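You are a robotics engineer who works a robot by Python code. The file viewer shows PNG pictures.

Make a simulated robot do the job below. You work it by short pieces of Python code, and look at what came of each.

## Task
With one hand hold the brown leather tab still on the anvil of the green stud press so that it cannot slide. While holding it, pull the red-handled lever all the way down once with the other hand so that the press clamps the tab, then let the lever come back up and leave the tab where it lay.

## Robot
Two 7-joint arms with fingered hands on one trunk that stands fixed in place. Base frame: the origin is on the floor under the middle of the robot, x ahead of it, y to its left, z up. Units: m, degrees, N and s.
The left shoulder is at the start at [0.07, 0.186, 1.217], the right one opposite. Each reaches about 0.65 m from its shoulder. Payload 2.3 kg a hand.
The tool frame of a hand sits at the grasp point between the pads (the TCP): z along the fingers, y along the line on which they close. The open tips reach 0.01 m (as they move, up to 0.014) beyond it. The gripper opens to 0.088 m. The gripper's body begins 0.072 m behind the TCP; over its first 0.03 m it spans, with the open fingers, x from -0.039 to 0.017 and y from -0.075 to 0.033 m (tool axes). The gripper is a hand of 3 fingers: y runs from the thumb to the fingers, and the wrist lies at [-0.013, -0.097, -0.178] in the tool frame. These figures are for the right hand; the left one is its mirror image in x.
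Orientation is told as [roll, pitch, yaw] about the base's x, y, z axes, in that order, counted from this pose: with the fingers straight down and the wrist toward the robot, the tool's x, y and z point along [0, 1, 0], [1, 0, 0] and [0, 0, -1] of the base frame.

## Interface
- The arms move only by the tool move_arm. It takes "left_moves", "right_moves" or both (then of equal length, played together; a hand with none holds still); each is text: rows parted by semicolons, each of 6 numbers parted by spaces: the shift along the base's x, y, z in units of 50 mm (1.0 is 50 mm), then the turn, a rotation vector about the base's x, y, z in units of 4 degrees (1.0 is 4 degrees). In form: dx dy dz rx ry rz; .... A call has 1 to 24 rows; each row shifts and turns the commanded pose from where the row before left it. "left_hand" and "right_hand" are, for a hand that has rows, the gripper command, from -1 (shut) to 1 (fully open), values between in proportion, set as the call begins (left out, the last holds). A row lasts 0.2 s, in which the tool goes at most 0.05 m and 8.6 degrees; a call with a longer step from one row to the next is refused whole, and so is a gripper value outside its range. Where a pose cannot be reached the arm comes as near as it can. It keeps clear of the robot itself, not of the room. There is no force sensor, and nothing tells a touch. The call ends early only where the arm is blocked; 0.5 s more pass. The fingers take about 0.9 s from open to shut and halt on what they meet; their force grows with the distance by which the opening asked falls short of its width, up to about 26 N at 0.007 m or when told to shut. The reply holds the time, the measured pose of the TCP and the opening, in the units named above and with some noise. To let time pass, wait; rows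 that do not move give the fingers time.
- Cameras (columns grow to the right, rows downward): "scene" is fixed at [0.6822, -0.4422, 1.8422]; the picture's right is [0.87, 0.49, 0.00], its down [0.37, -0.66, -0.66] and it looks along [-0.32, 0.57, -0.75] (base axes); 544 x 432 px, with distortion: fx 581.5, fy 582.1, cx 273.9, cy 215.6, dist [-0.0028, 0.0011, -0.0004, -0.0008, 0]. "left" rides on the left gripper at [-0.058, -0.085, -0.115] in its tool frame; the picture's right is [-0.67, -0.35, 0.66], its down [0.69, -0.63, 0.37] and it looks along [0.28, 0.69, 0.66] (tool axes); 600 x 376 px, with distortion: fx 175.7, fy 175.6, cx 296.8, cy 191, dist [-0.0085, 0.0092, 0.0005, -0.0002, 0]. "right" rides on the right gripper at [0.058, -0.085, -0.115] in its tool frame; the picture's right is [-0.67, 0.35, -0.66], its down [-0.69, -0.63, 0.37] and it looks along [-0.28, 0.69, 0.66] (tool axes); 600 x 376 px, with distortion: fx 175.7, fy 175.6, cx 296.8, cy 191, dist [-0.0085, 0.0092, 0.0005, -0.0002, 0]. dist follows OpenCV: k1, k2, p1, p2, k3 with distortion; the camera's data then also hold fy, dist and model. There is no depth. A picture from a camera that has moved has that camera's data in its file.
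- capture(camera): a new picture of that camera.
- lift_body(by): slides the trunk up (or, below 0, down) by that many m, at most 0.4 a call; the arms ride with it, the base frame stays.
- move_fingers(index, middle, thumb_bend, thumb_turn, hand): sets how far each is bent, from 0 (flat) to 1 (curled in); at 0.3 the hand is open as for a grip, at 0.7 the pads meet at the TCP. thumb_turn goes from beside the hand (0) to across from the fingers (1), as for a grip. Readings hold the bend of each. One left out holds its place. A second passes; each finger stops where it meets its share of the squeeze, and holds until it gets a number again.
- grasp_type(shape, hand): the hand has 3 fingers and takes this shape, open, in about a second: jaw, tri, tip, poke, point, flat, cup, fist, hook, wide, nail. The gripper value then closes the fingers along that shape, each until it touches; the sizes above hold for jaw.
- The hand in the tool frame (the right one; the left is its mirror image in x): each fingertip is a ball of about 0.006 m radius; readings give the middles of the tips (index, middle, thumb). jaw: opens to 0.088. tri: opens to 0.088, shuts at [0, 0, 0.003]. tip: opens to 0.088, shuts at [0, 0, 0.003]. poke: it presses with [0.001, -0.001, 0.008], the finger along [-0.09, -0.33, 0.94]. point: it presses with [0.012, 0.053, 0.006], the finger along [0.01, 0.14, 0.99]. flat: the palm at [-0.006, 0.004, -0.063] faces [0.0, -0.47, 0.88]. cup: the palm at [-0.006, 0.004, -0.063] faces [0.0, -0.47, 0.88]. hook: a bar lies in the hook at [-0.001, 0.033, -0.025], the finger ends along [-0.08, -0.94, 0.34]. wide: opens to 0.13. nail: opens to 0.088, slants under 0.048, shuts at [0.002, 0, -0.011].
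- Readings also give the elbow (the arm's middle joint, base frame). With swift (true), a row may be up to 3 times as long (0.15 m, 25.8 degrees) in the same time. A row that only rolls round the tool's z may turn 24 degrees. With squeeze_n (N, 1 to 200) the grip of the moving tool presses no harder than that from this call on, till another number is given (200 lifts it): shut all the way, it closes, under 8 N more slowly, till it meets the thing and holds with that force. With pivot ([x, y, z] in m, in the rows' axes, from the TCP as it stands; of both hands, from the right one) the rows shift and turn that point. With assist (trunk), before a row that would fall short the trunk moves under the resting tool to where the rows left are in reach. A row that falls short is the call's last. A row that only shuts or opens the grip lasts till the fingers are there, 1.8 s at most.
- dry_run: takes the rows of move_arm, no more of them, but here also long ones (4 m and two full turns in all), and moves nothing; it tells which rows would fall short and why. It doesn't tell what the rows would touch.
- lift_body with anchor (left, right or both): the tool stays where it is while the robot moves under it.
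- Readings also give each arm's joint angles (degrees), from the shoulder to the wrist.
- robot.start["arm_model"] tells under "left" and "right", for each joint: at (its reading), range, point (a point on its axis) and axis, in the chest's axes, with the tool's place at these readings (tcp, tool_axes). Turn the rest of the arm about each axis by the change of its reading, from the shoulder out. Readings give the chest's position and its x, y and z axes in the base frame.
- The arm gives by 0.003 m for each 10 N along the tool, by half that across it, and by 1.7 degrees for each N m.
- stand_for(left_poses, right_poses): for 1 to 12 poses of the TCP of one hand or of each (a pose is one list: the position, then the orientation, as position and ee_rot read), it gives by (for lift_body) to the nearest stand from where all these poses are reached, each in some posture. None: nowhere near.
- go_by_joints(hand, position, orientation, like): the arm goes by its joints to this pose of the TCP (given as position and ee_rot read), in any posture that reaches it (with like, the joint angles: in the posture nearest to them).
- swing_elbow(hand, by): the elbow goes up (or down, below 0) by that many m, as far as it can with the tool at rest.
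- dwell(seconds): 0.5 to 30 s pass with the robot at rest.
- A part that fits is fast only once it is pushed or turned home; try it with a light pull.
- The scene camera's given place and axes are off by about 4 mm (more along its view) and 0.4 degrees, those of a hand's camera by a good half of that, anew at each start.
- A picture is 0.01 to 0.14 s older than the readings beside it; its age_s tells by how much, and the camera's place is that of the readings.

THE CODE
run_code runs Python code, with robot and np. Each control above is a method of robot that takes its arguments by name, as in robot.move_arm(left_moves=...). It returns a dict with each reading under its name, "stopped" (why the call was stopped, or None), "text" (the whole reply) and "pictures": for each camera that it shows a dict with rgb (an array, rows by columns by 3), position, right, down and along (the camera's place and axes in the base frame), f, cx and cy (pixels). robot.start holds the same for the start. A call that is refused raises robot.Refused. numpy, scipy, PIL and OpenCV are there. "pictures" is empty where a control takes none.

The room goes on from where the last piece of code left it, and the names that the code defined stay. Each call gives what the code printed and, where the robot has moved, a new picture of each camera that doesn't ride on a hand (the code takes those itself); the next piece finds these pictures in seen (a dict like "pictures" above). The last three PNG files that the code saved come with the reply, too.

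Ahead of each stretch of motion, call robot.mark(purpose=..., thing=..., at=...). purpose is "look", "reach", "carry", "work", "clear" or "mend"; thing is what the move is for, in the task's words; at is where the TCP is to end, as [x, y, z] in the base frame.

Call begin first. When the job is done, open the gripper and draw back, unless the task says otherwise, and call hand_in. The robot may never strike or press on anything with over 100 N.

Request:
begin()

```text
The code runs in /workdir/runs/start0.
time: 0.0
left_position: [0.3736, 0.1462, 1.3696]
left_ee_rot: [-0.1, -0.1, 0.0]
left_opening: 0.0874
left_shape: jaw
left_bend: [0.3, 0.3, 0.3, 0.97]
left_fingertips: [[-0.005, 0.0496, 0.002], [0.0094, 0.0495, 0.0027], [-0.0006, -0.0496, 0.0014]]
left_joint angles: [164.0, 25.4, 61.1, 68.9, -55.7, -92.5, 35.8]
left_elbow: [0.1403, 0.2636, 1.4202]
right_position: [0.3291, -0.1341, 1.3692]
right_ee_rot: [-0.1, -0.1, 0.0]
right_opening: 0.0877
right_shape: jaw
right_bend: [0.3, 0.3, 0.3, 0.97]
right_fingertips: [[0.0048, 0.0483, 0.0019], [-0.0092, 0.0501, 0.0024], [0.0002, -0.0504, 0.0009]]
right_joint angles: [170.1, 28.8, 64.5, 79.2, -53.7, -95.3, 43.7]
right_elbow: [0.1146, -0.2793, 1.4221]
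trunk travel left (down, up): [-0.775, 0.065]
chest position: [0.0026, -0.0005, 1.2182]
chest axes: [[1.0, -0.0002, -0.0031], [0.0002, 1.0, 0.0], [0.0031, 0.0, 1.0]]
at 0 s; pictures: scene
```

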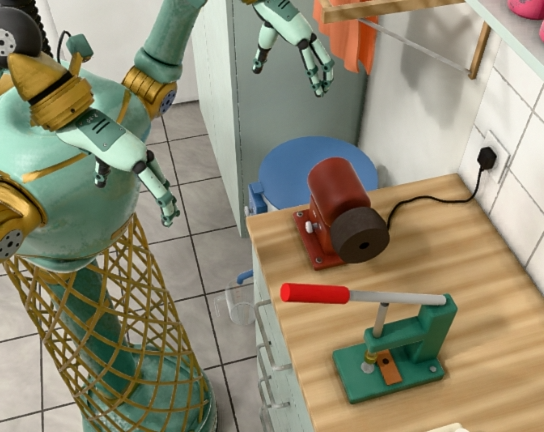

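```python
from PIL import Image
import cv2, json
print(robot.start.keys())
print(robot.start['text'] if 'text' in robot.start else '')
print(robot.start['arm_model'])
P={}
for c in ['scene','left','right']:
    r=robot.capture(camera=c)
    p=r['pictures'][c]
    P[c]=p
    print(c,{k:v for k,v in p.items() if k!='rgb'})
    im=Image.fromarray(p['rgb'])
    im.resize((im.width*2,im.height*2),Image.LANCZOS).save(c+'.png')
```

```text
dict_keys(['stopped', 'text', 'time', 'left_position', 'left_ee_rot', 'left_opening', 'left_shape', 'left_bend', 'left_fingertips', 'left_joint angles', 'left_elbow', 'right_position', 'right_ee_rot', 'right_opening', 'right_shape', 'right_bend', 'right_fingertips', 'right_joint angles', 'right_elbow', 'trunk travel left (down, up)', 'chest position', 'chest axes', 'pictures', 'arm_model'])
time: 0.0
left_position: [0.3736, 0.1462, 1.3696]
left_ee_rot: [-0.1, -0.1, 0.0]
left_opening: 0.0874
left_shape: jaw
left_bend: [0.3, 0.3, 0.3, 0.97]
left_fingertips: [[-0.005, 0.0496, 0.002], [0.0094, 0.0495, 0.0027], [-0.0006, -0.0496, 0.0014]]
left_joint angles: [164.0, 25.4, 61.1, 68.9, -55.7, -92.5, 35.8]
left_elbow: [0.1403, 0.2636, 1.4202]
right_position: [0.3291, -0.1341, 1.3692]
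right_ee_rot: [-0.1, -0.1, 0.0]
right_opening: 0.0877
right_shape: jaw
right_bend: [0.3, 0.3, 0.3, 0.97]
right_fingertips: [[0.0048, 0.0483, 0.0019], [-0.0092, 0.0501, 0.0024], [0.0002, -0.0504, 0.0009]]
right_joint angles: [170.1, 28.8, 64.5, 79.2, -53.7, -95.3, 43.7]
right_elbow: [0.1146, -0.2793, 1.4221]
trunk travel left (down, up): [-0.775, 0.065]
chest position: [0.0026, -0.0005, 1.2182]
chest axes: [[1.0, -0.0002, -0.0031], [0.0002, 1.0, 0.0], [0.0031, 0.0, 1.0]]
{'left': {'at': [164.0, 25.42, 61.05, 68.89, -55.66, -92.47, 35.78], 'range': [[-66.0, 170.0], [-23.0, 147.0], [-147.0, 147.0], [2.0, 144.0], [-164.0, 164.0], [-115.0, 115.0], [-172.0, 172.0]], 'point': [[0.0662, 0.1322, -0.0001], [0.0662, 0.1859, -0.0001], [0.0831, 0.2154, 0.0596], [0.1356, 0.266, 0.204], [0.178, 0.2424, 0.2564], [0.2668, 0.1587, 0.3321], [0.3002, 0.1587, 0.2884]], 'axis': [[0.0, -1.0, 0.0], [-0.9621, 0.0, 0.2726], [-0.2462, -0.4293, -0.8689], [0.7853, 0.4371, -0.4385], [-0.6186, 0.5827, -0.5271], [-0.4637, -0.8123, -0.3538], [-0.607, 0.0004, 0.7947]], 'slides': [False, False, False, False, False, False, False], 'tcp': [0.3649, 0.1459, 0.1549], 'tool_axes': [[-0.0012, 1.0, -0.0014], [1.0, 0.0012, 0.0065], [0.0065, -0.0014, -1.0]]}, 'right': {'at': [170.07, 28.75, 64.5, 79.17, -53.67, -95.33, 43.67], 'range': [[-66.0, 170.0], [-23.0, 147.0], [-147.0, 147.0], [2.0, 144.0], [-164.0, 164.0], [-115.0, 115.0], [-172.0, 172.0]], 'point': [[0.0662, -0.1322, -0.0001], [0.0662, -0.1859, -0.0001], [0.0764, -0.219, 0.0592], [0.1116, -0.2778, 0.2058], [0.1478, -0.2457, 0.2583], [0.222, -0.147, 0.3317], [0.2553, -0.147, 0.288]], 'axis': [[0.0, -1.0, 0.0], [0.9856, 0.0, -0.1693], [0.1484, -0.481, 0.8641], [-0.8545, 0.3775, 0.3569], [0.5169, 0.6868, 0.511], [0.5484, -0.724, 0.4185], [0.6066, -0.0001, -0.795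]], 'slides': [False, False, False, False, False, False, False], 'tcp': [0.3199, -0.1343, 0.1545], 'tool_axes': [[0.0009, 1.0, 0.0006], [1.0, -0.0009, 0.006], [0.006, 0.0006, -1.0]]}}
scene {'position': array([ 0.6822, -0.4422,  1.8422]), 'right': array([0.8706, 0.4919, 0.    ]), 'down': array([ 0.3708, -0.6562, -0.6572]), 'along': array([-0.3233,  0.5722, -0.7537]), 'f': 581.5, 'cx': 273.9, 'cy': 215.6, 'fy': 582.1, 'dist': array([-0.0028,  0.0011, -0.0004, -0.0008,  0.    ]), 'model': 'radial', 'age_s': 0.115}
left {'position': array([0.2876, 0.0868, 1.4859]), 'right': array([-0.3465, -0.6714, -0.6551]), 'down': array([-0.6297,  0.6841, -0.3681]), 'along': array([ 0.6952,  0.285 , -0.6598]), 'f': 175.7, 'cx': 296.8, 'cy': 191.0, 'fy': 175.6, 'dist': array([-0.0085,  0.0092,  0.0005, -0.0002,  0.    ]), 'model': 'radial', 'age_s': 0.019}
right {'position': array([ 0.2436, -0.0759,  1.4855]), 'right': array([ 0.3471, -0.6714,  0.6547]), 'down': array([-0.6307, -0.6838, -0.3669]), 'along': array([ 0.694 , -0.2855, -0.6609]), 'f': 175.7, 'cx': 296.8, 'cy': 191.0, 'fy': 175.6, 'dist': array([-0.0085,  0.0092,  0.0005, -0.0002,  0.    ]), 'model': 'radial', 'age_s': 0.033}
at 0 s; pictures: scene.png, left.png, right.png
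```

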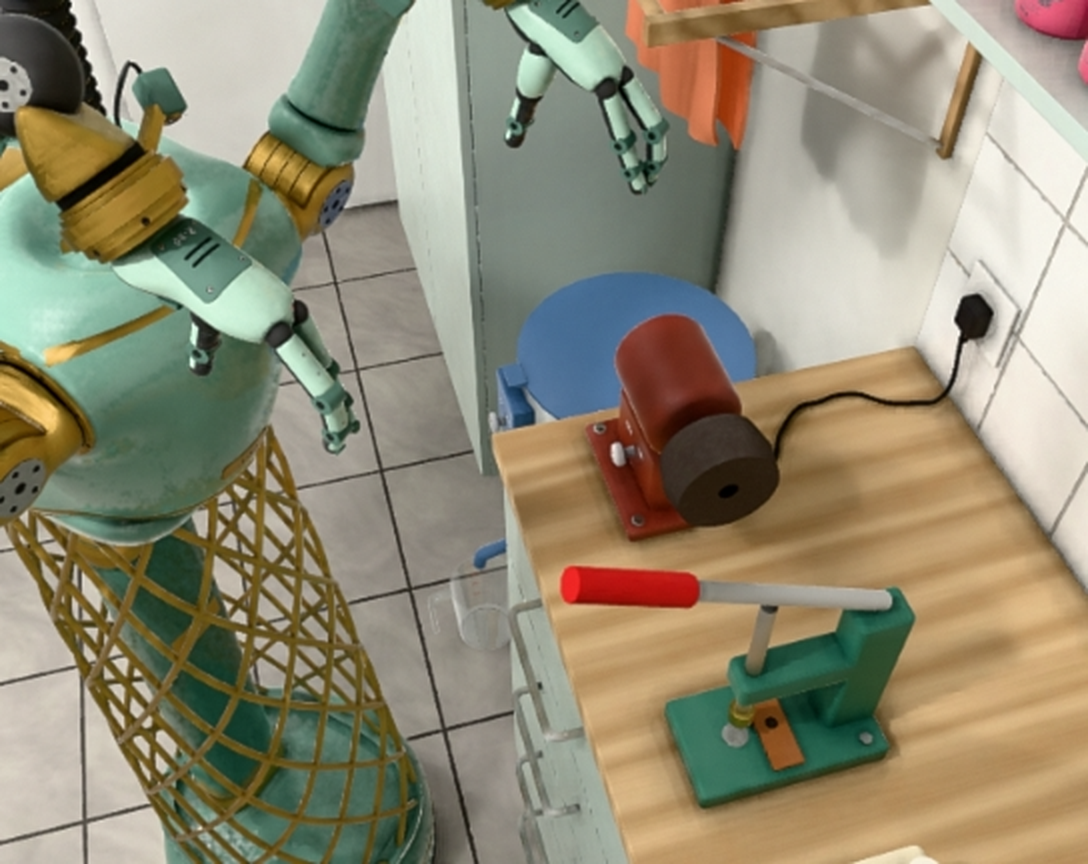

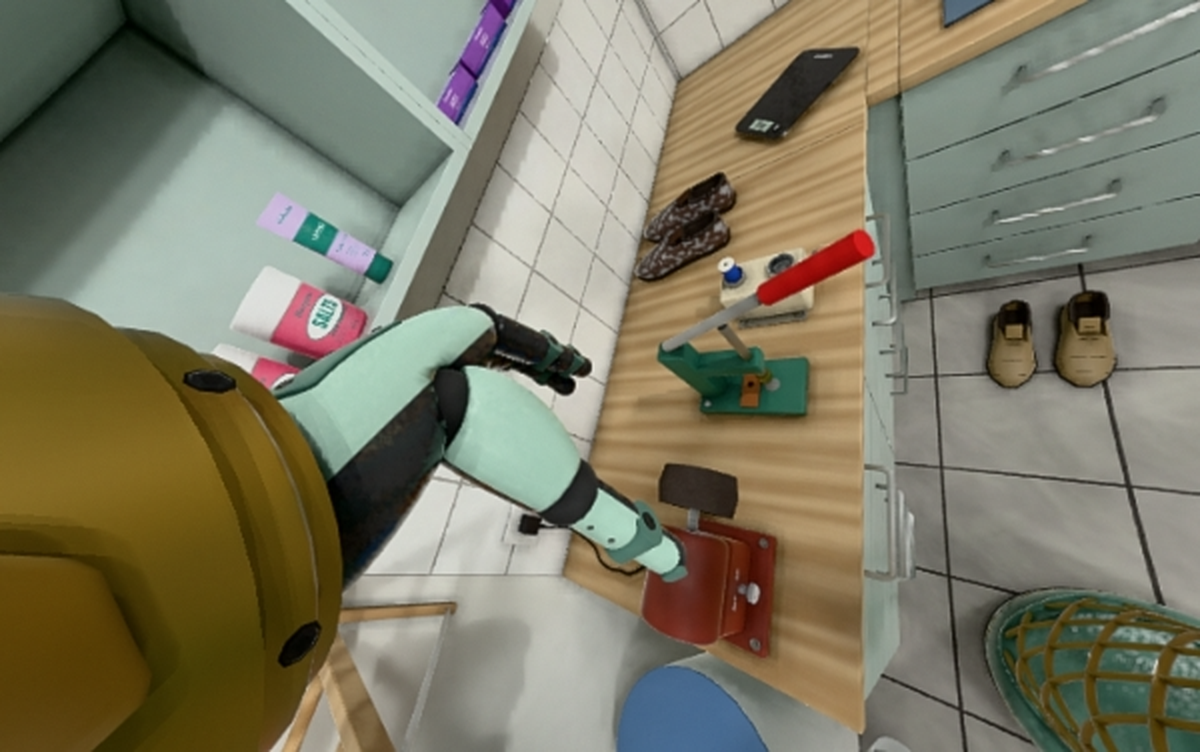

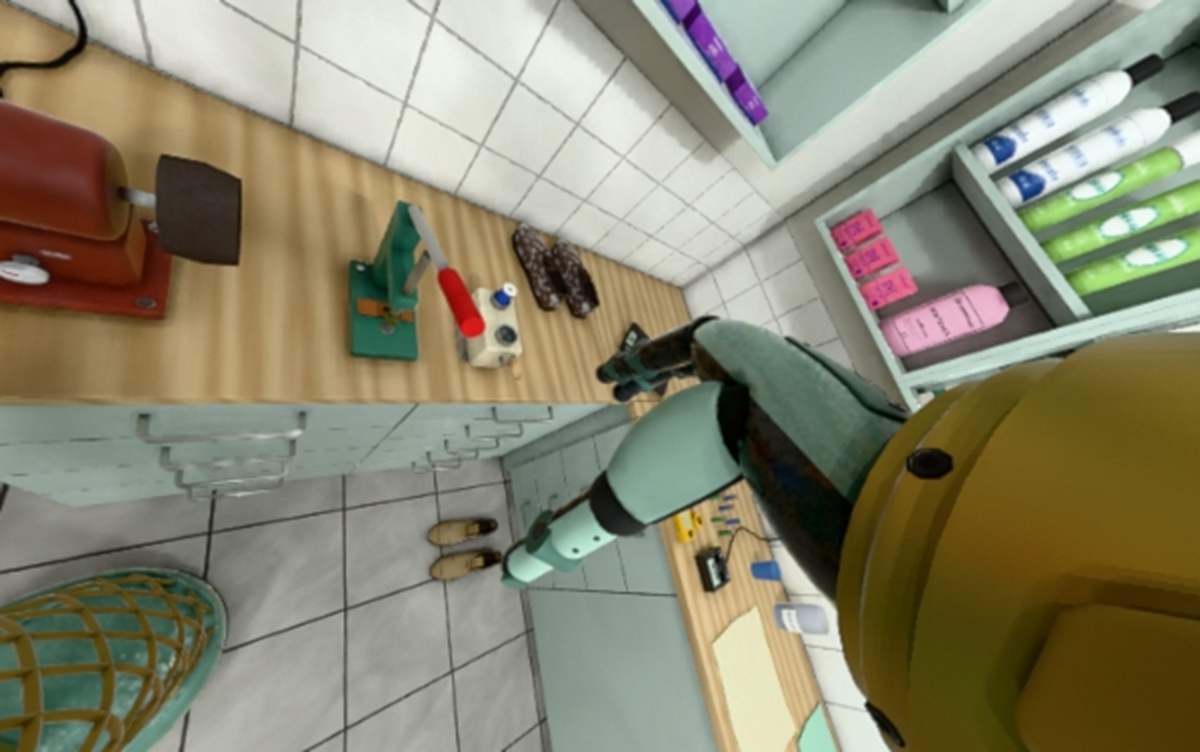

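```python
def crop(p,box,s,name,grid=10):
    im=Image.fromarray(p['rgb']).crop(box)
    im=im.resize((im.width*s,im.height*s),Image.BICUBIC)
    from PIL import ImageDraw
    d=ImageDraw.Draw(im)
    if grid:
        for x in range((box[0]//grid+1)*grid,box[2],grid):
            X=(x-box[0]+0.5)*s
            d.line([(X,0),(X,8)],fill=(255,255,0)); d.text((X+2,8),str(x),fill=(255,255,0))
        for y in range((box[1]//grid+1)*grid,box[3],grid):
            Y=(y-box[1]+0.5)*s
            d.line([(0,Y),(8,Y)],fill=(255,255,0)); d.text((10,Y-5),str(y),fill=(255,255,0))
    im.save(name)
def avg(c,n=6):
    ps=[robot.capture(camera=c)['pictures'][c] for i in range(n)]
    p=dict(ps[-1]); p['rgb']=np.mean([q['rgb'].astype(float) for q in ps],0).round().astype(np.uint8)
    for k in ['position','right','down','along']:
        p[k]=np.mean([q[k] for q in ps],0)
    return p
P0={c:avg(c) for c in ['scene','left','right']}
crop(P0['scene'],(270,270,470,420),6,'a.png')
crop(P0['left'],(320,105,450,220),8,'b.png')
crop(P0['right'],(160,90,280,195),9,'c.png')
```

```text
at 0 s; pictures: a.png, b.png, c.png
```

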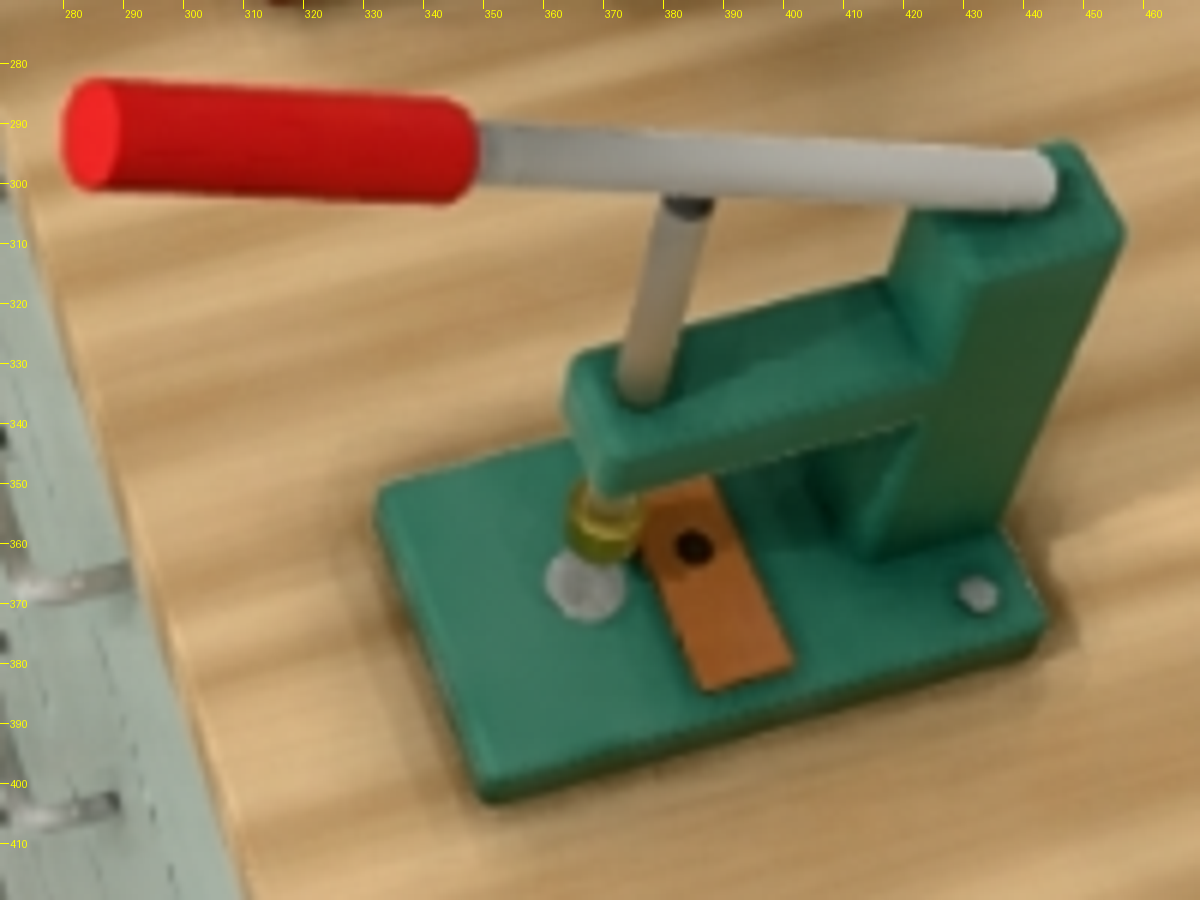

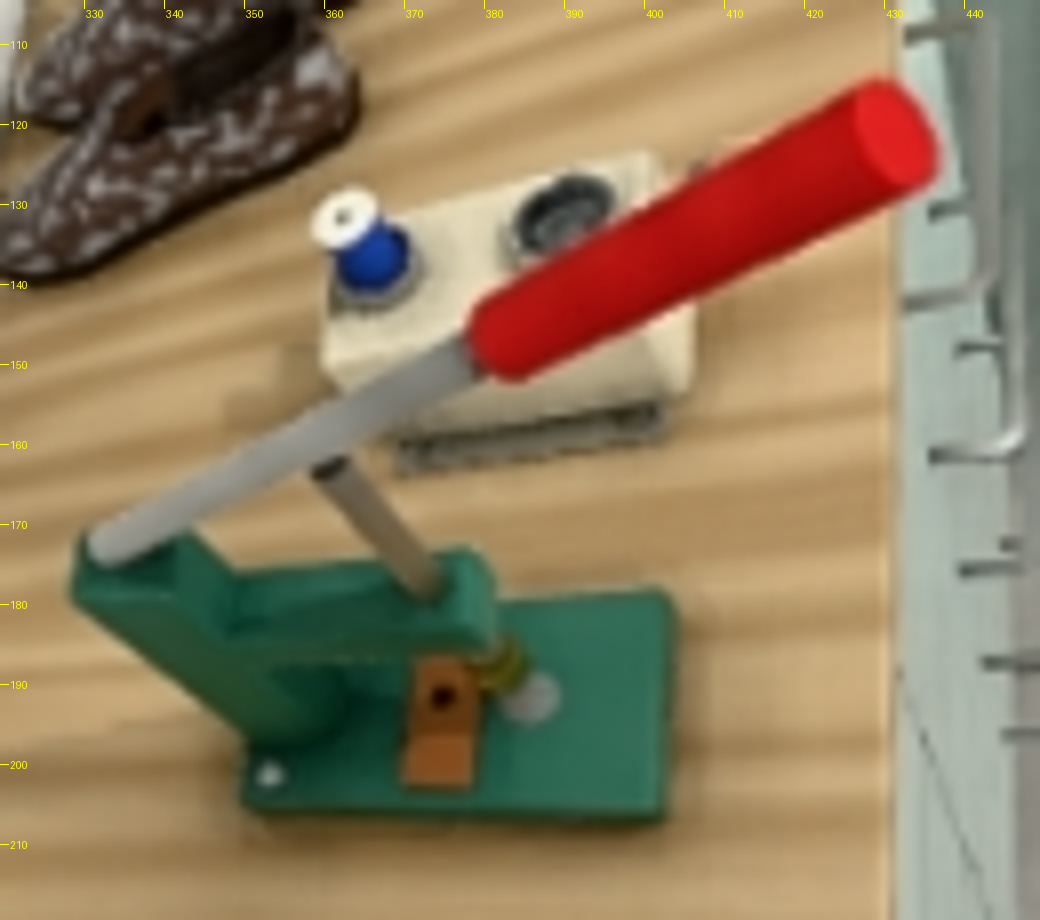

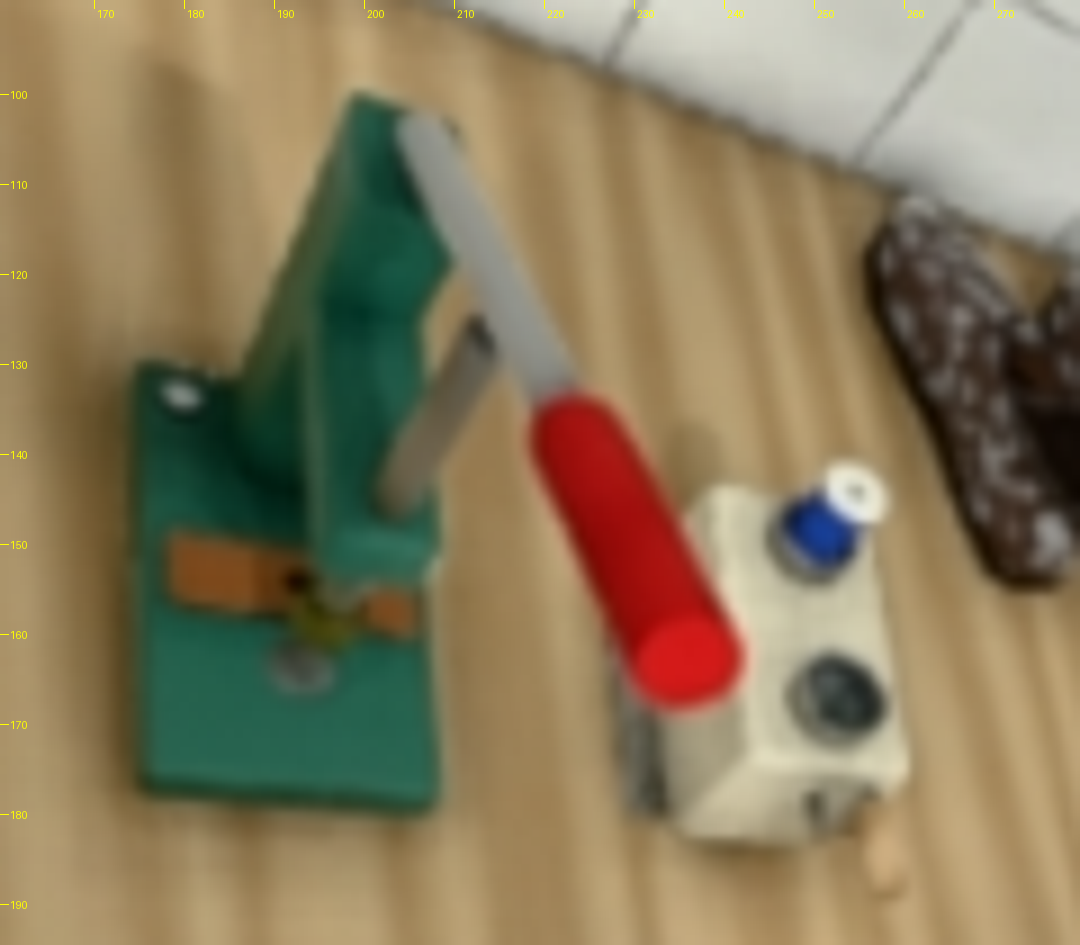

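```python
def ray(p,u,v):
    K=np.array([[p['f'],0,p['cx']],[0,p['fy'],p['cy']],[0,0,1]])
    x,y=cv2.undistortPoints(np.array([[[u,v]]],float),K,np.array(p['dist'],float))[0,0]
    d=x*p['right']+y*p['down']+p['along']
    return np.array(p['position']),d/np.linalg.norm(d)
def proj(p,X):
    X=np.atleast_2d(np.array(X,float))-p['position']
    c=np.stack([X@p['right'],X@p['down'],X@p['along']],1)
    K=np.array([[p['f'],0,p['cx']],[0,p['fy'],p['cy']],[0,0,1]])
    return cv2.projectPoints(c,np.zeros(3),np.zeros(3),K,np.array(p['dist'],float))[0][:,0]
def tri(obs):
    A=np.zeros((3,3));b=np.zeros(3)
    for p,uv in obs:
        o,d=ray(p,*uv); M=np.eye(3)-np.outer(d,d); A+=M;b+=M@o
    X=np.linalg.solve(A,b)
    return X,[np.round(proj(p,X)[0]-uv,1).tolist() for p,uv in obs]
def onz(p,uv,z):
    o,d=ray(p,*uv); return o+d*(z-o[2])/d[2]
def S(x,y): return (270+x/6-0.5,270+y/6-0.5)
def L(x,y): return (320+x/8-0.5,105+y/8-0.5)
def R(x,y): return (160+x/9-0.5,90+y/9-0.5)
pts={'hole':(S(693,548),L(443,696),R(297,580)),
'disc':(S(585,585),L(530,698),R(302,667)),
'brass':(S(605,525),L(497,668),R(322,622)),
'handle_end':(S(92,134),L(895,133),R(688,662)),
'handle_start':(S(455,152),L(497,340),R(575,432)),
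'pivot':(S(1040,180),L(105,548),R(420,133)),
'ramtop':(S(690,203),L(328,467),R(482,338)),
'ram_in_arm':(S(643,388),L(425,585),R(400,500)),
'tab_LF':(None,L(472,787),R(168,600)),
'tab_LB':(S(712,477),L(402,785),R(171,535)),
'tab_RF':(S(704,692),None,R(414,637)),
'tab_RB':(S(796,663),None,R(416,595)),
'base_LF':(S(380,492),L(662,812),R(143,785)),
'base_RF':(S(487,785),L(670,592),R(435,795)),
'screwL':(None,L(270,775),R(181,395)),
}
for k,v in pts.items():
    obs=[(P0[c],uv) for c,uv in zip(['scene','left','right'],v) if uv is not None]
    X,e=tri(obs); print(k,X.round(4),e)
```

```text
hole [0.618  0.0782 0.8985] [[1.7, -1.3], [0.7, 0.2], [0.3, 0.5]]
disc [0.5944 0.0539 0.8928] [[1.6, -0.9], [0.7, 0.0], [0.1, 0.3]]
brass [0.595  0.0557 0.9267] [[1.4, -0.7], [1.0, 0.3], [0.3, -0.0]]
handle_end [ 0.4826 -0.0576  1.1926] [[0.6, -0.7], [0.3, 0.8], [0.8, 0.3]]
handle_start [0.5466 0.0062 1.1495] [[1.0, -0.9], [0.6, 0.4], [0.5, 0.4]]
pivot [0.6681 0.1287 1.0659] [[1.3, -1.2], [0.7, 0.1], [0.2, 0.2]]
ramtop [0.5944 0.0545 1.0984] [[1.1, -0.9], [0.9, 0.4], [0.5, 0.1]]
ram_in_arm [0.596  0.0545 1.0084] [[1.8, -1.0], [0.9, -0.3], [-0.3, 0.3]]
tab_LF [0.5789 0.0981 0.8966] [[0.2, 0.3], [0.3, -0.2]]
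tab_LB [0.612  0.1195 0.8726] [[2.0, -2.1], [0.4, 0.4], [1.0, 1.2]]
tab_RF [0.6366 0.0385 0.8934] [[0.8, -0.8], [0.1, 0.5]]
tab_RB [0.6549 0.0551 0.8936] [[-1.1, 1.1], [-0.2, -0.7]]
base_LF [0.5257 0.0537 0.8838] [[0.3, -0.3], [0.4, 0.6], [0.7, -0.1]]
base_RF [ 0.5939 -0.0129  0.8864] [[1.7, -1.3], [0.4, 0.3], [0.6, 0.7]]
screwL [0.651  0.1598 0.8916] [[0.1, 0.1], [0.2, -0.1]]
at 0 s; pictures: none, as the robot has not moved
```

```python
crop(P0['scene'],(230,140,410,290),6,'a.png')
crop(P0['left'],(300,215,450,376),6,'b.png')
crop(P0['right'],(0,30,150,220),6,'c.png')
```

```text
at 0 s; pictures: a.png, b.png, c.png
```

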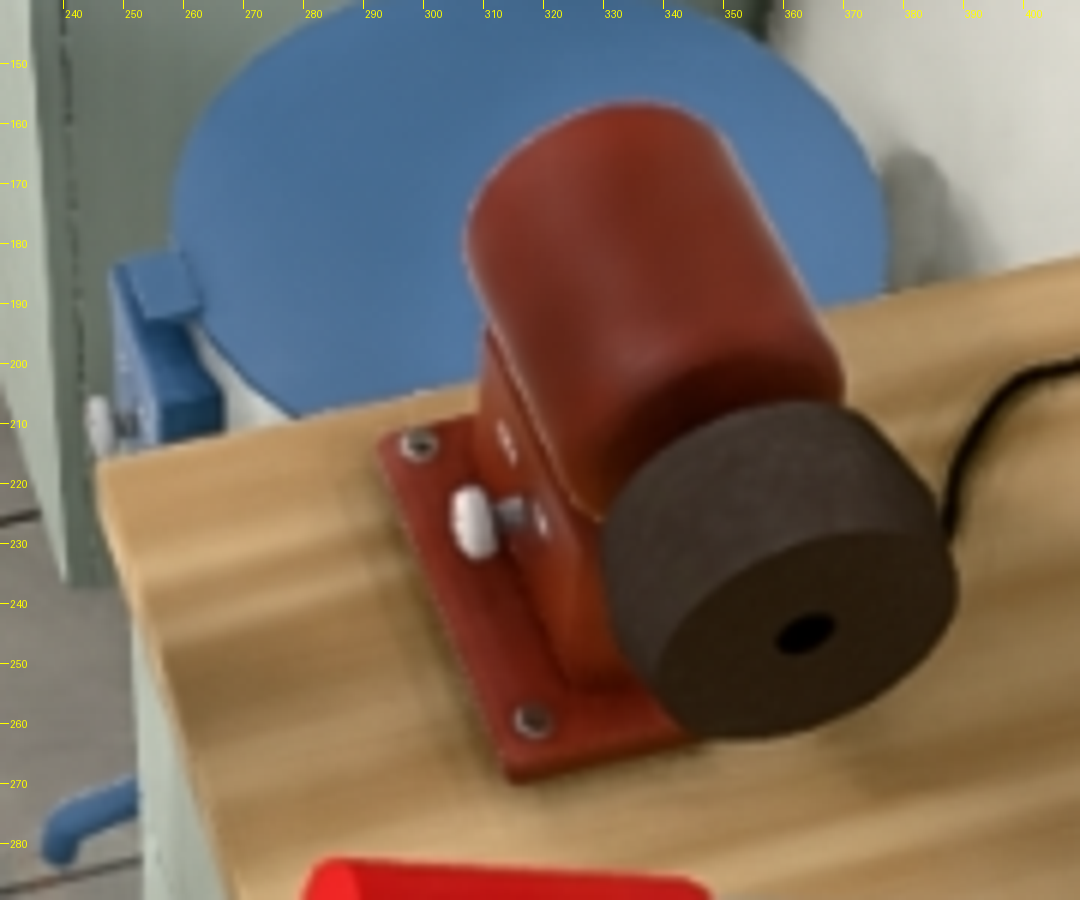

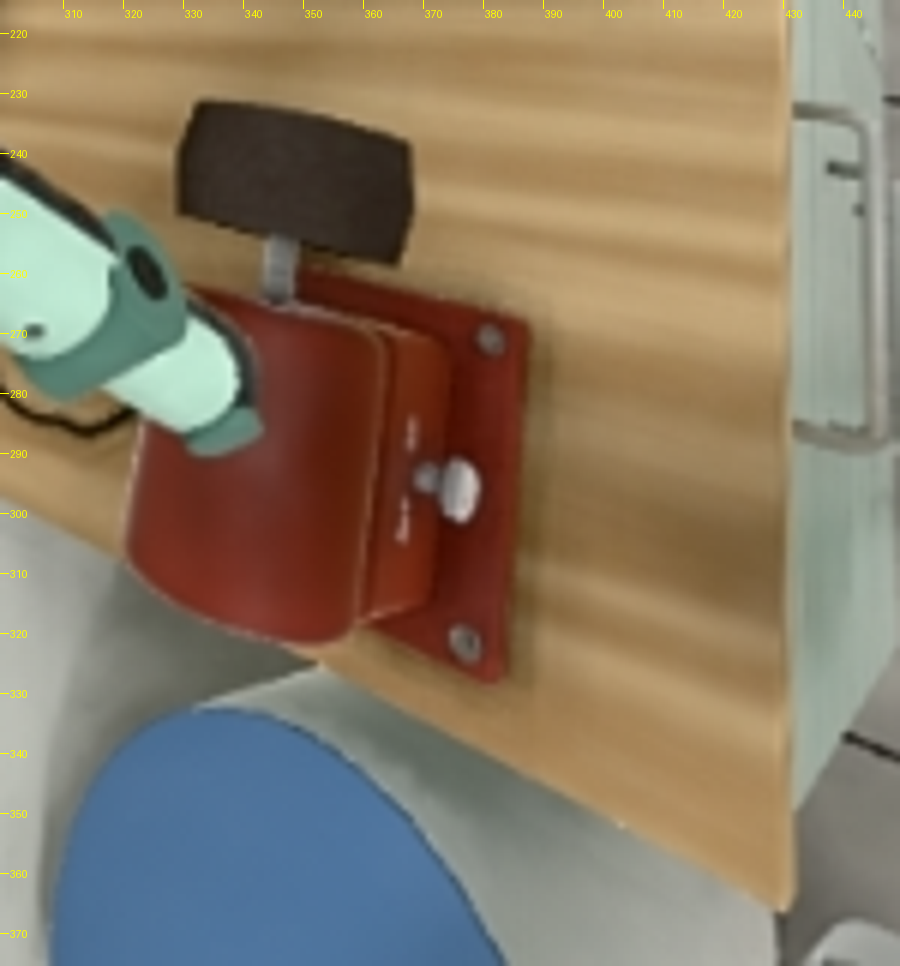

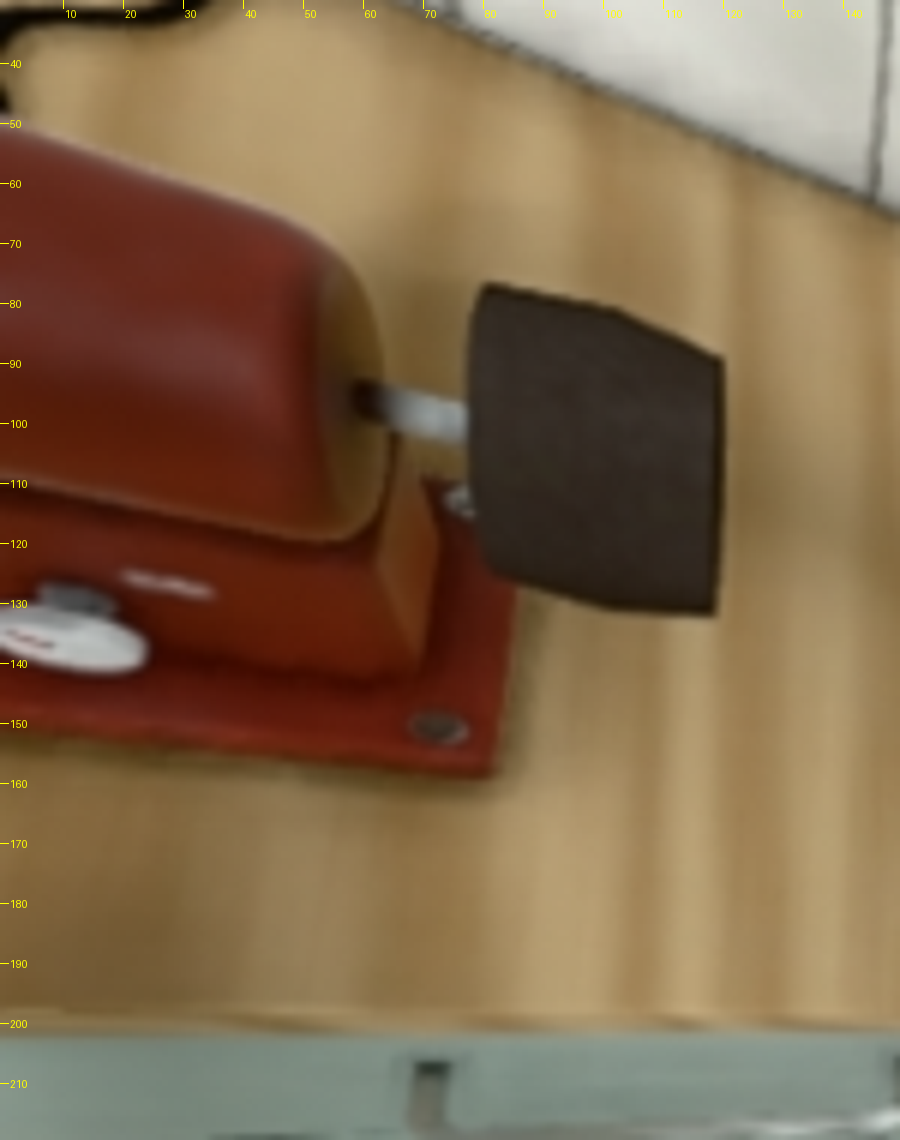

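```python
def S2(x,y): return (230+x/6-0.5,140+y/6-0.5)
def L2(x,y): return (300+x/6-0.5,215+y/6-0.5)
def R2(x,y): return (0+x/6-0.5,30+y/6-0.5)
pts2={'screw_near':(S2(533,720),L2(490,339),R2(438,727)),
'screw_far':(S2(418,444),L2(465,641),None),
'knob':(S2(474,522),L2(460,490),R2(62,640)),
'wheel_face':(S2(805,634),L2(300,125),R2(720,487)),
'shaft':(None,L2(281,240),R2(468,422)),
'benchcorner':(S2(97,463),L2(790,910),None),
}
for k,v in pts2.items():
    obs=[(P0[c],uv) for c,uv in zip(['scene','left','right'],v) if uv is not None]
    X,e=tri(obs); print(k,X.round(4),e)
print(onz(P0['scene'],S2(235,898),0.875), onz(P0['scene'],(311,428),0.875))
print(onz(P0['scene'],(458,174),0.875), onz(P0['scene'],(540,295),0.875))
# cabinet edge
X,e=tri([(P0['left'],(468/2,140/2)),(P0['right'],(772/2,165/2))]);print(X,e)
```

```text
screw_near [0.4123 0.2278 0.8883] [[1.8, -1.2], [1.0, 0.0], [0.1, 0.8]]
screw_far [0.3189 0.3205 0.8853] [[1.6, -0.8], [1.6, 0.5]]
knob [0.3643 0.2735 0.9175] [[1.6, -1.2], [0.9, 0.0], [0.2, 0.9]]
wheel_face [0.5036 0.213  1.0092] [[1.6, -1.4], [0.8, -0.2], [-0.2, 0.7]]
shaft [0.4634 0.2524 1.0145] [[0.4, 0.8], [1.5, -0.2]]
benchcorner [0.2082 0.272  0.8587] [[0.8, -0.2], [1.1, 0.7]]
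[0.3536394  0.11820241 0.875     ] [ 0.55353359 -0.08790934  0.875     ]
[0.58106349 0.6184249  0.875     ] [0.82725481 0.36961443 0.875     ]
[-0.48124286  0.04804329  1.56676368] [[-7.3, -4.1], [-5.9, 7.2]]
at 0 s; pictures: none, as the robot has not moved
```

```python
from scipy.spatial.transform import Rotation as Rot
from scipy.optimize import least_squares
R0=np.array([[0,1,0],[1,0,0],[0,0,-1.]]).T
def Rm(rpy): return Rot.from_euler('xyz',rpy,degrees=True).as_matrix()@R0
def rpy(Rt): return Rot.from_matrix(Rt@R0.T).as_euler('xyz',degrees=True)
AM=robot.start['arm_model']
def fk(h,q,chest=np.array([0.0026,-0.0005,1.2182])):
    m=AM[h]; Rr=np.eye(3); t=np.zeros(3); pts=[]
    for i in range(7):
        p=np.array(m['point'][i]); a=np.array(m['axis'][i]); a=a/np.linalg.norm(a)
        pts.append(Rr@p+t)
        Ri=Rot.from_rotvec(a*np.radians(q[i]-m['at'][i])).as_matrix()
        t=Rr@(p-Ri@p)+t; Rr=Rr@Ri
    return np.array(pts)+chest, Rr@np.array(m['tcp'])+t+chest, Rr@np.array(m['tool_axes']).T
O=np.array([0.617,0.077,0]); U=np.array([1,1,0])/2**.5; W=np.array([-1,1,0])/2**.5; Z=np.array([0,0,1.])
def pc(X):
    X=np.array(X)-O; return np.stack([X@U,X@W,X@Z],-1)
def bc(u,w,z): return O+u*U+w*W+z*Z
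def ik(h,p,Rt,q0,dz=0,elb=None):
    lo,hi=np.array(AM[h]['range']).T
    ch=np.array([0.0026,-0.0005,1.2182+dz])
    def f(q):
        pts,t,Rr=fk(h,q,ch)
        r=[(t-p)*100,Rot.from_matrix(Rr@Rt.T).as_rotvec()*20,(q-q0)*0.0003]
        return np.concatenate(r)
    s=least_squares(f,np.clip(q0,lo+1,hi-1),bounds=(lo,hi))
    pts,t,Rr=fk(h,s.x,ch)
    return s.x,pts,np.linalg.norm(t-p)
for k in ['hole','disc','brass','handle_end','handle_start','pivot','ramtop','base_LF','base_RF','tab_LF','tab_RF','tab_RB']:
    obs=[(P0[c],uv) for c,uv in zip(['scene','left','right'],pts[k]) if uv is not None]
    print(k,pc(tri(obs)[0]).round(4))
tabp=bc(0,0.03,0.896)
for o in ([0,-19,0],[-12,-19,10],[-10,-15,0]):
    Rt=Rm(o); print(o,'wrist',(tabp+Rt@np.array([0.013,-0.097,-0.186])).round(3))
    print(robot.stand_for(left_poses=[list(tabp)+o])['text'])
hp=np.array([0.508,-0.032,1.175])
for tilt in (-25,0,20):
    Rt=Rot.from_rotvec(W*np.radians(-tilt)).as_matrix()@Rm([0,0,-45])
    print(tilt,rpy(Rt).round(1),Rt[:,2].round(2),'wrist',(hp+Rt@np.array([-0.013,-0.097,-0.178])).round(3))
    print(robot.stand_for(right_poses=[list(hp)+list(rpy(Rt)),list(hp-[0.02,0.02,0.1])+list(rpy(Rt))])['text'])
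```

```text
hole [1.500e-03 2.000e-04 8.985e-01]
disc [-3.240e-02 -4.000e-04  8.928e-01]
brass [-3.070e-02  5.000e-04  9.267e-01]
handle_end [-1.9020e-01 -1.0000e-04  1.1926e+00]
handle_start [-9.9800e-02 -3.0000e-04  1.1495e+00]
pivot [7.2600e-02 4.0000e-04 1.0659e+00]
ramtop [-3.1800e-02  1.0000e-04  1.0984e+00]
base_LF [-0.081   0.0481  0.8838]
base_RF [-0.0799 -0.0472  0.8864]
tab_LF [-0.0121  0.0419  0.8966]
tab_RF [-0.0133 -0.041   0.8934]
tab_RB [ 0.0113 -0.0423  0.8936]
[0, -19, 0] wrist [0.444 0.111 1.04 ]
by: -0.2
[-12, -19, 10] wrist [0.439 0.123 1.034]
by: -0.2
[-10, -15, 0] wrist [0.455 0.143 1.046]
by: -0.2
-25 [-25.   0. -45.] [-0.3  -0.3  -0.91] wrist [0.484 0.081 1.342]
by: None
0 [  0.   0. -45.] [ 0.  0. -1.] wrist [0.43  0.027 1.353]
by: None
20 [ 20.   0. -45.] [ 0.24  0.24 -0.94] wrist [ 0.388 -0.015  1.338]
by: 0.0
at 0 s; pictures: scene
```

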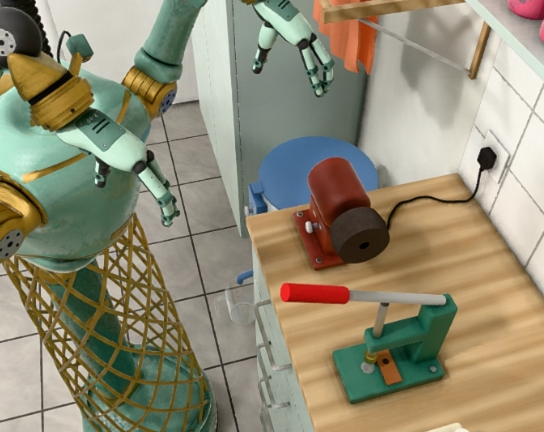

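```python
rng=np.random.default_rng(0)
def sols(h,p,Rt,dz,n=25):
    lo,hi=np.array(AM[h]['range']).T
    out=[]
    for i in range(n):
        q,pts_,e=ik(h,p,Rt,rng.uniform(lo,hi),dz)
        if e<0.002: out.append((np.minimum(q-lo,hi-q).min(),q,pts_))
    out.sort(key=lambda a:-a[0]); return out
def follow(h,p1,R1,dz,n=12,q0=None):
    q=np.array(AM[h]['at']) if q0 is None else q0
    _,p0,Ra=fk(h,q)
    rv=Rot.from_matrix(R1@Ra.T).as_rotvec()
    for s in np.linspace(0,1,n+1)[1:]:
        q,pts_,e=ik(h,p0+(p1-p0)*s,Rot.from_rotvec(rv*s).as_matrix()@Ra,q,dz*s)
    return q,pts_,e
for dz in (0,-0.05,-0.1):
    Rt=Rm([-12,-19,10])
    q,pp,e=follow('left',tabp+[0,0,0.008],Rt,dz)
    print('L',dz,q.round(0),'elbow',pp[3].round(3),'wrist',pp[5].round(3),round(e,4))
    for tilt in (20,35,50,64):
        Rt=Rot.from_rotvec(W*np.radians(-tilt)).as_matrix()@Rm([0,0,-45])
        q,pp,e=follow('right',hp,Rt,dz)
        print(' R',tilt,q.round(0),'elbow',pp[3].round(3),'wrist',pp[5].round(3),round(e,4))
def rows(p0,R_0,p1,R1,n):
    d=(np.array(p1)-p0)/n/0.05; r=np.degrees(Rot.from_matrix(R1@R_0.T).as_rotvec())/n/4
    return '; '.join([' '.join('%.4f'%x for x in list(d)+list(r))]*n)
st=robot.start
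r=robot.dry_run(left_moves=rows(np.array(st['left_position']),Rm(st['left_ee_rot']),tabp+[0,0,0.008],Rm([-12,-19,10]),14))
print(r['text'])
Rt=Rot.from_rotvec(W*np.radians(-35)).as_matrix()@Rm([0,0,-45])
r=robot.dry_run(right_moves=rows(np.array(st['right_position']),Rm(st['right_ee_rot']),hp,Rt,14))
print(r['text'])
```

```text
L 0 [  78.    9.   50.   48. -158.  -28.  124.] elbow [0.29  0.203 1.158] wrist [0.442 0.121 1.034] 0.0
 R 20 [138.  -4.  44.  73. -70. -62. 114.] elbow [ 0.234 -0.156  1.376] wrist [ 0.388 -0.015  1.338] 0.0
 R 35 [143.   3.  42.  92. -87. -48. 141.] elbow [ 0.22  -0.183  1.391] wrist [ 0.36  -0.043  1.313] 0.0
 R 50 [ 138.   13.   46.  106. -119.  -51.  171.] elbow [ 0.231 -0.221  1.377] wrist [ 0.337 -0.066  1.28 ] 0.0
 R 64 [ 111.   30.   72.  115. -149.  -72.  172.] elbow [ 0.267 -0.281  1.287] wrist [ 0.323 -0.08   1.242] 0.0
L -0.05 [  89.   13.   49.   62. -151.  -33.  120.] elbow [0.295 0.221 1.151] wrist [0.442 0.121 1.034] 0.0
 R 20 [140.  -4.  47.  62. -64. -70. 103.] elbow [ 0.226 -0.152  1.332] wrist [ 0.388 -0.015  1.338] 0.0
 R 35 [147.   4.  44.  85. -76. -52. 127.] elbow [ 0.207 -0.185  1.352] wrist [ 0.36  -0.043  1.313] 0.0
 R 50 [ 148.   11.   44.  101. -103.  -45.  159.] elbow [ 0.204 -0.214  1.352] wrist [ 0.337 -0.066  1.28 ] 0.0
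 R 64 [ 127.   27.   66.  112. -135.  -65.  172.] elbow [ 0.245 -0.273  1.288] wrist [ 0.323 -0.08   1.242] 0.0
L -0.1 [ 100.   15.   47.   70. -142.  -34.  115.] elbow [0.293 0.23  1.141] wrist [0.442 0.121 1.034] 0.0
 R 20 [140.  -8.  49.  45. -61. -79.  92.] elbow [ 0.225 -0.138  1.28 ] wrist [ 0.388 -0.015  1.338] 0.0
 R 35 [149.   3.  47.  74. -68. -59. 115.] elbow [ 0.2   -0.183  1.307] wrist [ 0.36  -0.043  1.313] 0.0
 R 50 [154.  10.  44.  93. -87. -44. 143.] elbow [ 0.184 -0.209  1.316] wrist [ 0.337 -0.066  1.28 ] 0.0
 R 64 [ 146.   20.   52.  106. -119.  -50.  172.] elbow [ 0.203 -0.248  1.295] wrist [ 0.323 -0.08   1.242] 0.0
every row is in reach
left fingertips at the last pose, as now bent (base frame): [[0.641, 0.101, 0.919], [0.641, 0.115, 0.916], [0.548, 0.09, 0.887]]
every row is in reach
right fingertips at the last pose, as now bent (base frame): [[0.545, -0.063, 1.177], [0.538, -0.071, 1.168], [0.471, 0.004, 1.175]]
at 0 s; pictures: scene
```

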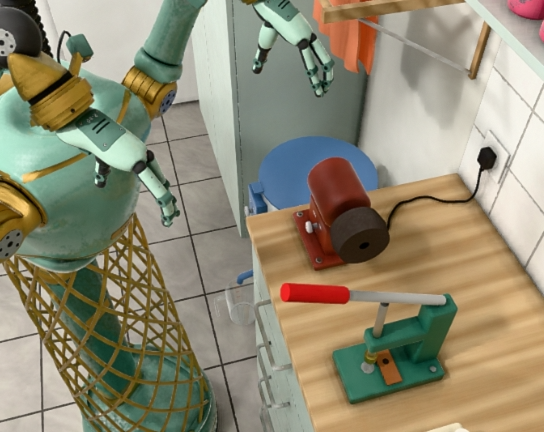

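```python
robot.mark(purpose="reach",thing="brown leather tab",at=[0.596,0.098,0.904])
r=robot.grasp_type(shape="poke",hand="left")
r=robot.lift_body(by=-0.06)
print(r['text'])
last=r
P1={c:avg(c) for c in ['scene','left','right']}
crop(P1['scene'],(200,0,360,150),6,'a.png')
Image.fromarray(P1['left']['rgb']).resize((1200,752),Image.LANCZOS).save('b.png')
Image.fromarray(P1['right']['rgb']).resize((1200,752),Image.LANCZOS).save('c.png')
```

```text
time: 2.9
left_position: [0.3732, 0.1454, 1.3103]
left_ee_rot: [-0.1, -0.1, -0.1]
left_opening: 0.0
left_shape: poke
left_bend: [0.71, 0.93, 1.0, 1.0]
left_fingertips: [[-0.0022, 0.0, 0.0038], [0.0081, -0.0024, -0.0394], [-0.0047, -0.0033, -0.0348]]
left_joint angles: [164.0, 25.3, 61.1, 68.6, -55.6, -92.6, 35.6]
left_elbow: [0.1409, 0.2657, 1.3619]
right_position: [0.3279, -0.1346, 1.3095]
right_ee_rot: [0.0, 0.0, 0.0]
right_opening: 0.0878
right_shape: jaw
right_bend: [0.3, 0.3, 0.3, 0.97]
right_fingertips: [[0.0048, 0.0483, 0.0019], [-0.0092, 0.0501, 0.0024], [0.0002, -0.0504, 0.0009]]
right_joint angles: [170.2, 28.7, 64.4, 79.1, -53.5, -95.4, 43.7]
right_elbow: [0.1175, -0.2768, 1.3627]
trunk travel left (down, up): [-0.715, 0.125]
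chest position: [0.0039, -0.0012, 1.157]
chest axes: [[1.0, 0.0, -0.0031], [0.0, 1.0, 0.0], [0.0031, 0.0, 1.0]]
at 3 s; pictures: scene, a.png, b.png, c.png
```

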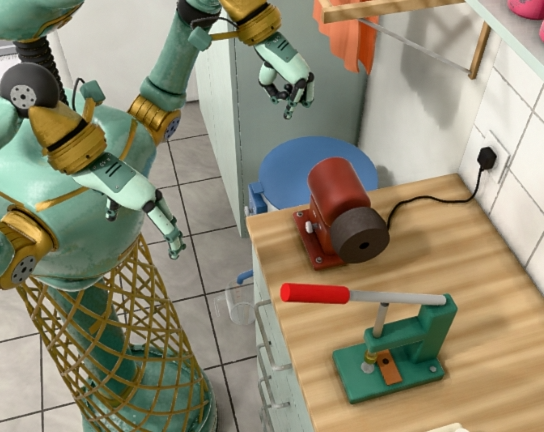

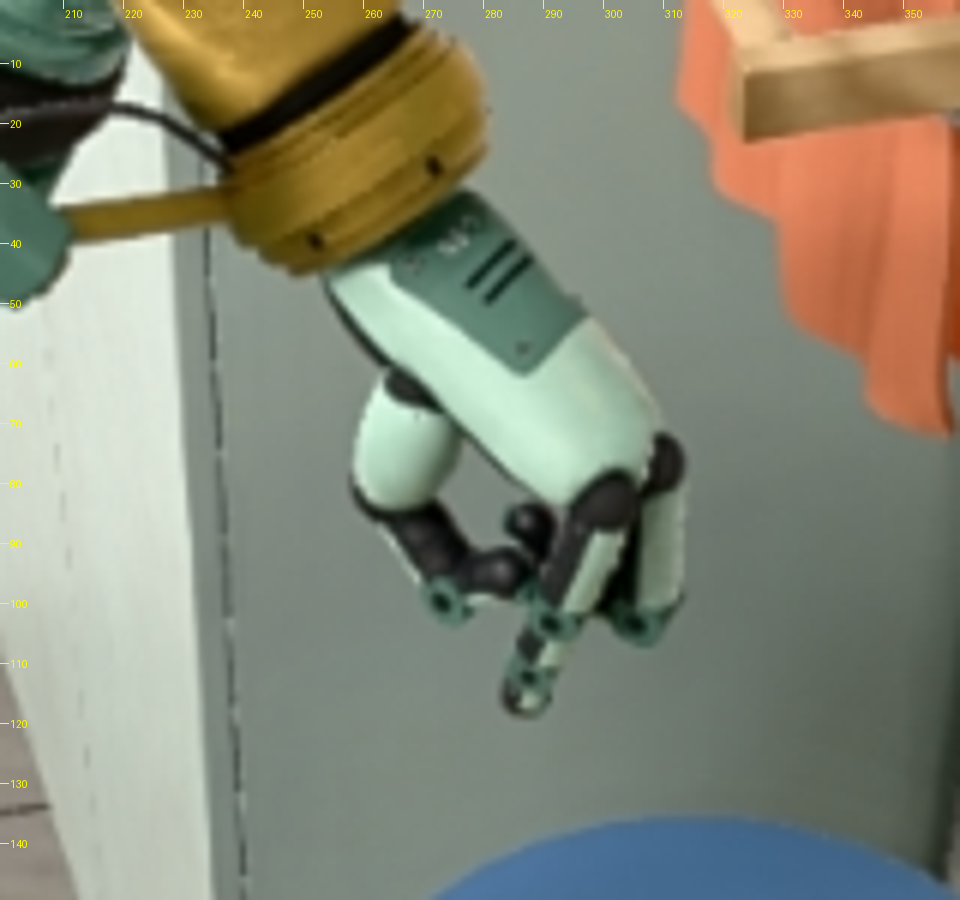

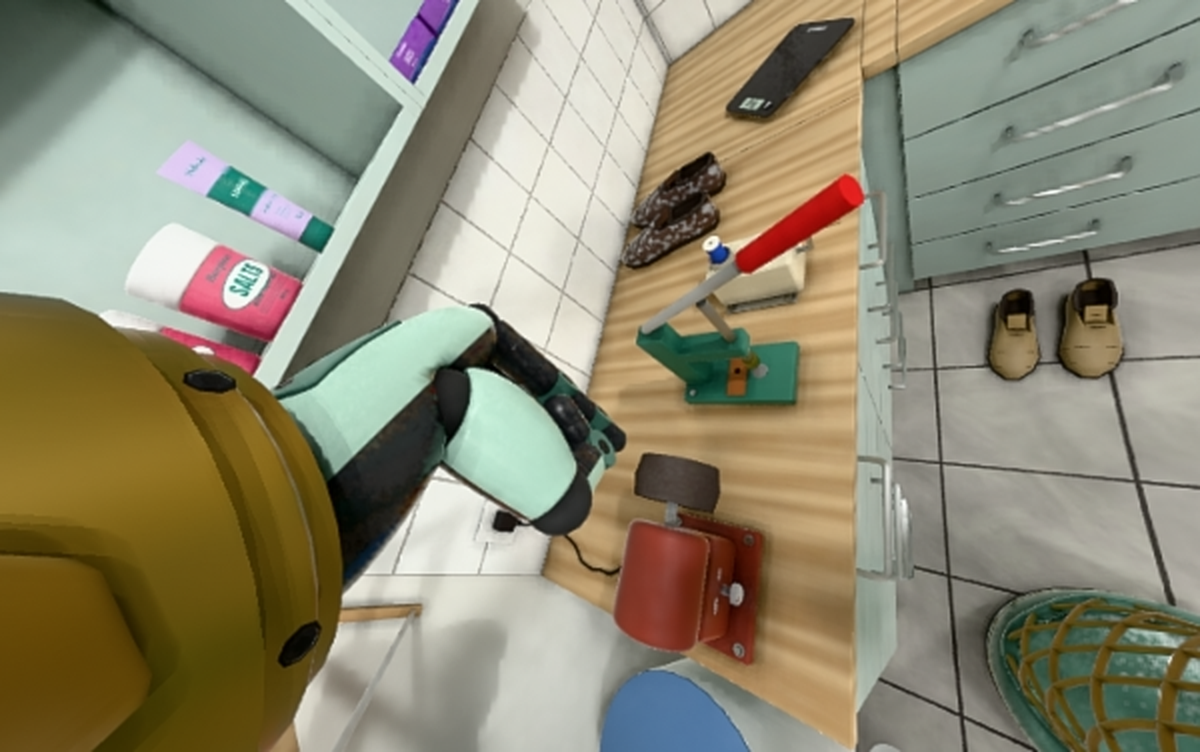

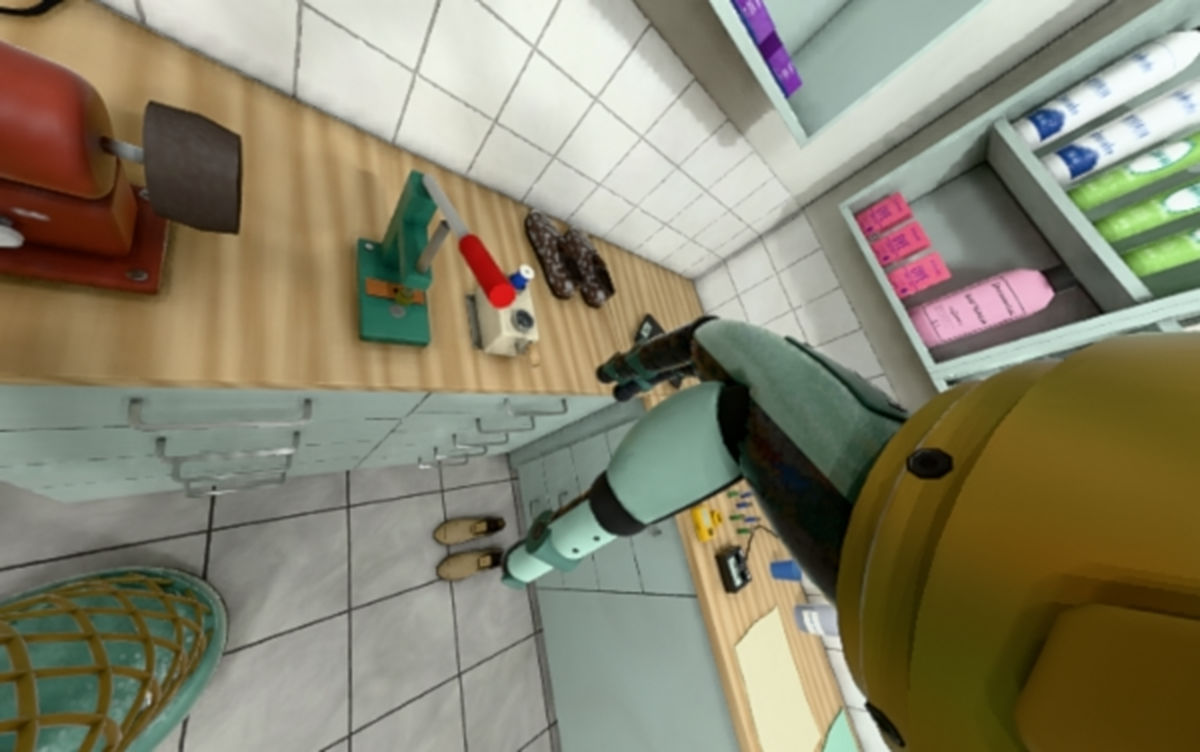

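```python
def pose(r,h): return np.array(r[h+'_position']),Rm(r[h+'_ee_rot'])
pL,RL=pose(last,'left')
def S3(x,y): return np.array((200+x/6-0.5,0+y/6-0.5))
tipw=pL+RL@np.array(last['left_fingertips'][0])
off=proj(P1['scene'],tipw)[0]-S3(526,692); print('off',off)
def intool(px,xt):
    o,d=ray(P1['scene'],*(px+off)); o=RL.T@(o-pL); d=RL.T@d
    return o+d*(xt-o[0])/d[0]
for n,px,xt in [('iDIP',(528,665),-0.004),('iPIP',(555,612),-0.007),('iMCP',(602,500),-0.010),('mMCP',(662,462),0.013),('mPIP',(642,612),0.011),('tIP',(450,595),-0.003),('tMCP',(388,495),0),('tCMC',(415,385),0),('disc',(355,140),0.013),('cam',(10,240),-0.058),('mtip',(530,527),0.008),('ttip',(500,570),-0.005)]:
    print(n,intool(S3(*px),xt).round(4))
```

```text
off [-0.14640947 -1.03640815]
iDIP [-0.004   0.0013 -0.0061]
iPIP [-0.007   0.0097 -0.0269]
iMCP [-0.01    0.0223 -0.0645]
mMCP [ 0.013   0.0256 -0.0615]
mPIP [ 0.011   0.0234 -0.0201]
tIP [-0.003  -0.0205 -0.0177]
tMCP [ 0.     -0.039  -0.0378]
tCMC [ 0.     -0.0314 -0.0705]
disc [ 0.013  -0.0537 -0.1187]
cam [-0.058  -0.0975 -0.1187]
mtip [ 0.008  -0.0053 -0.0358]
ttip [-0.005  -0.006  -0.0317]
at 3 s; pictures: none, as the robot has not moved
```

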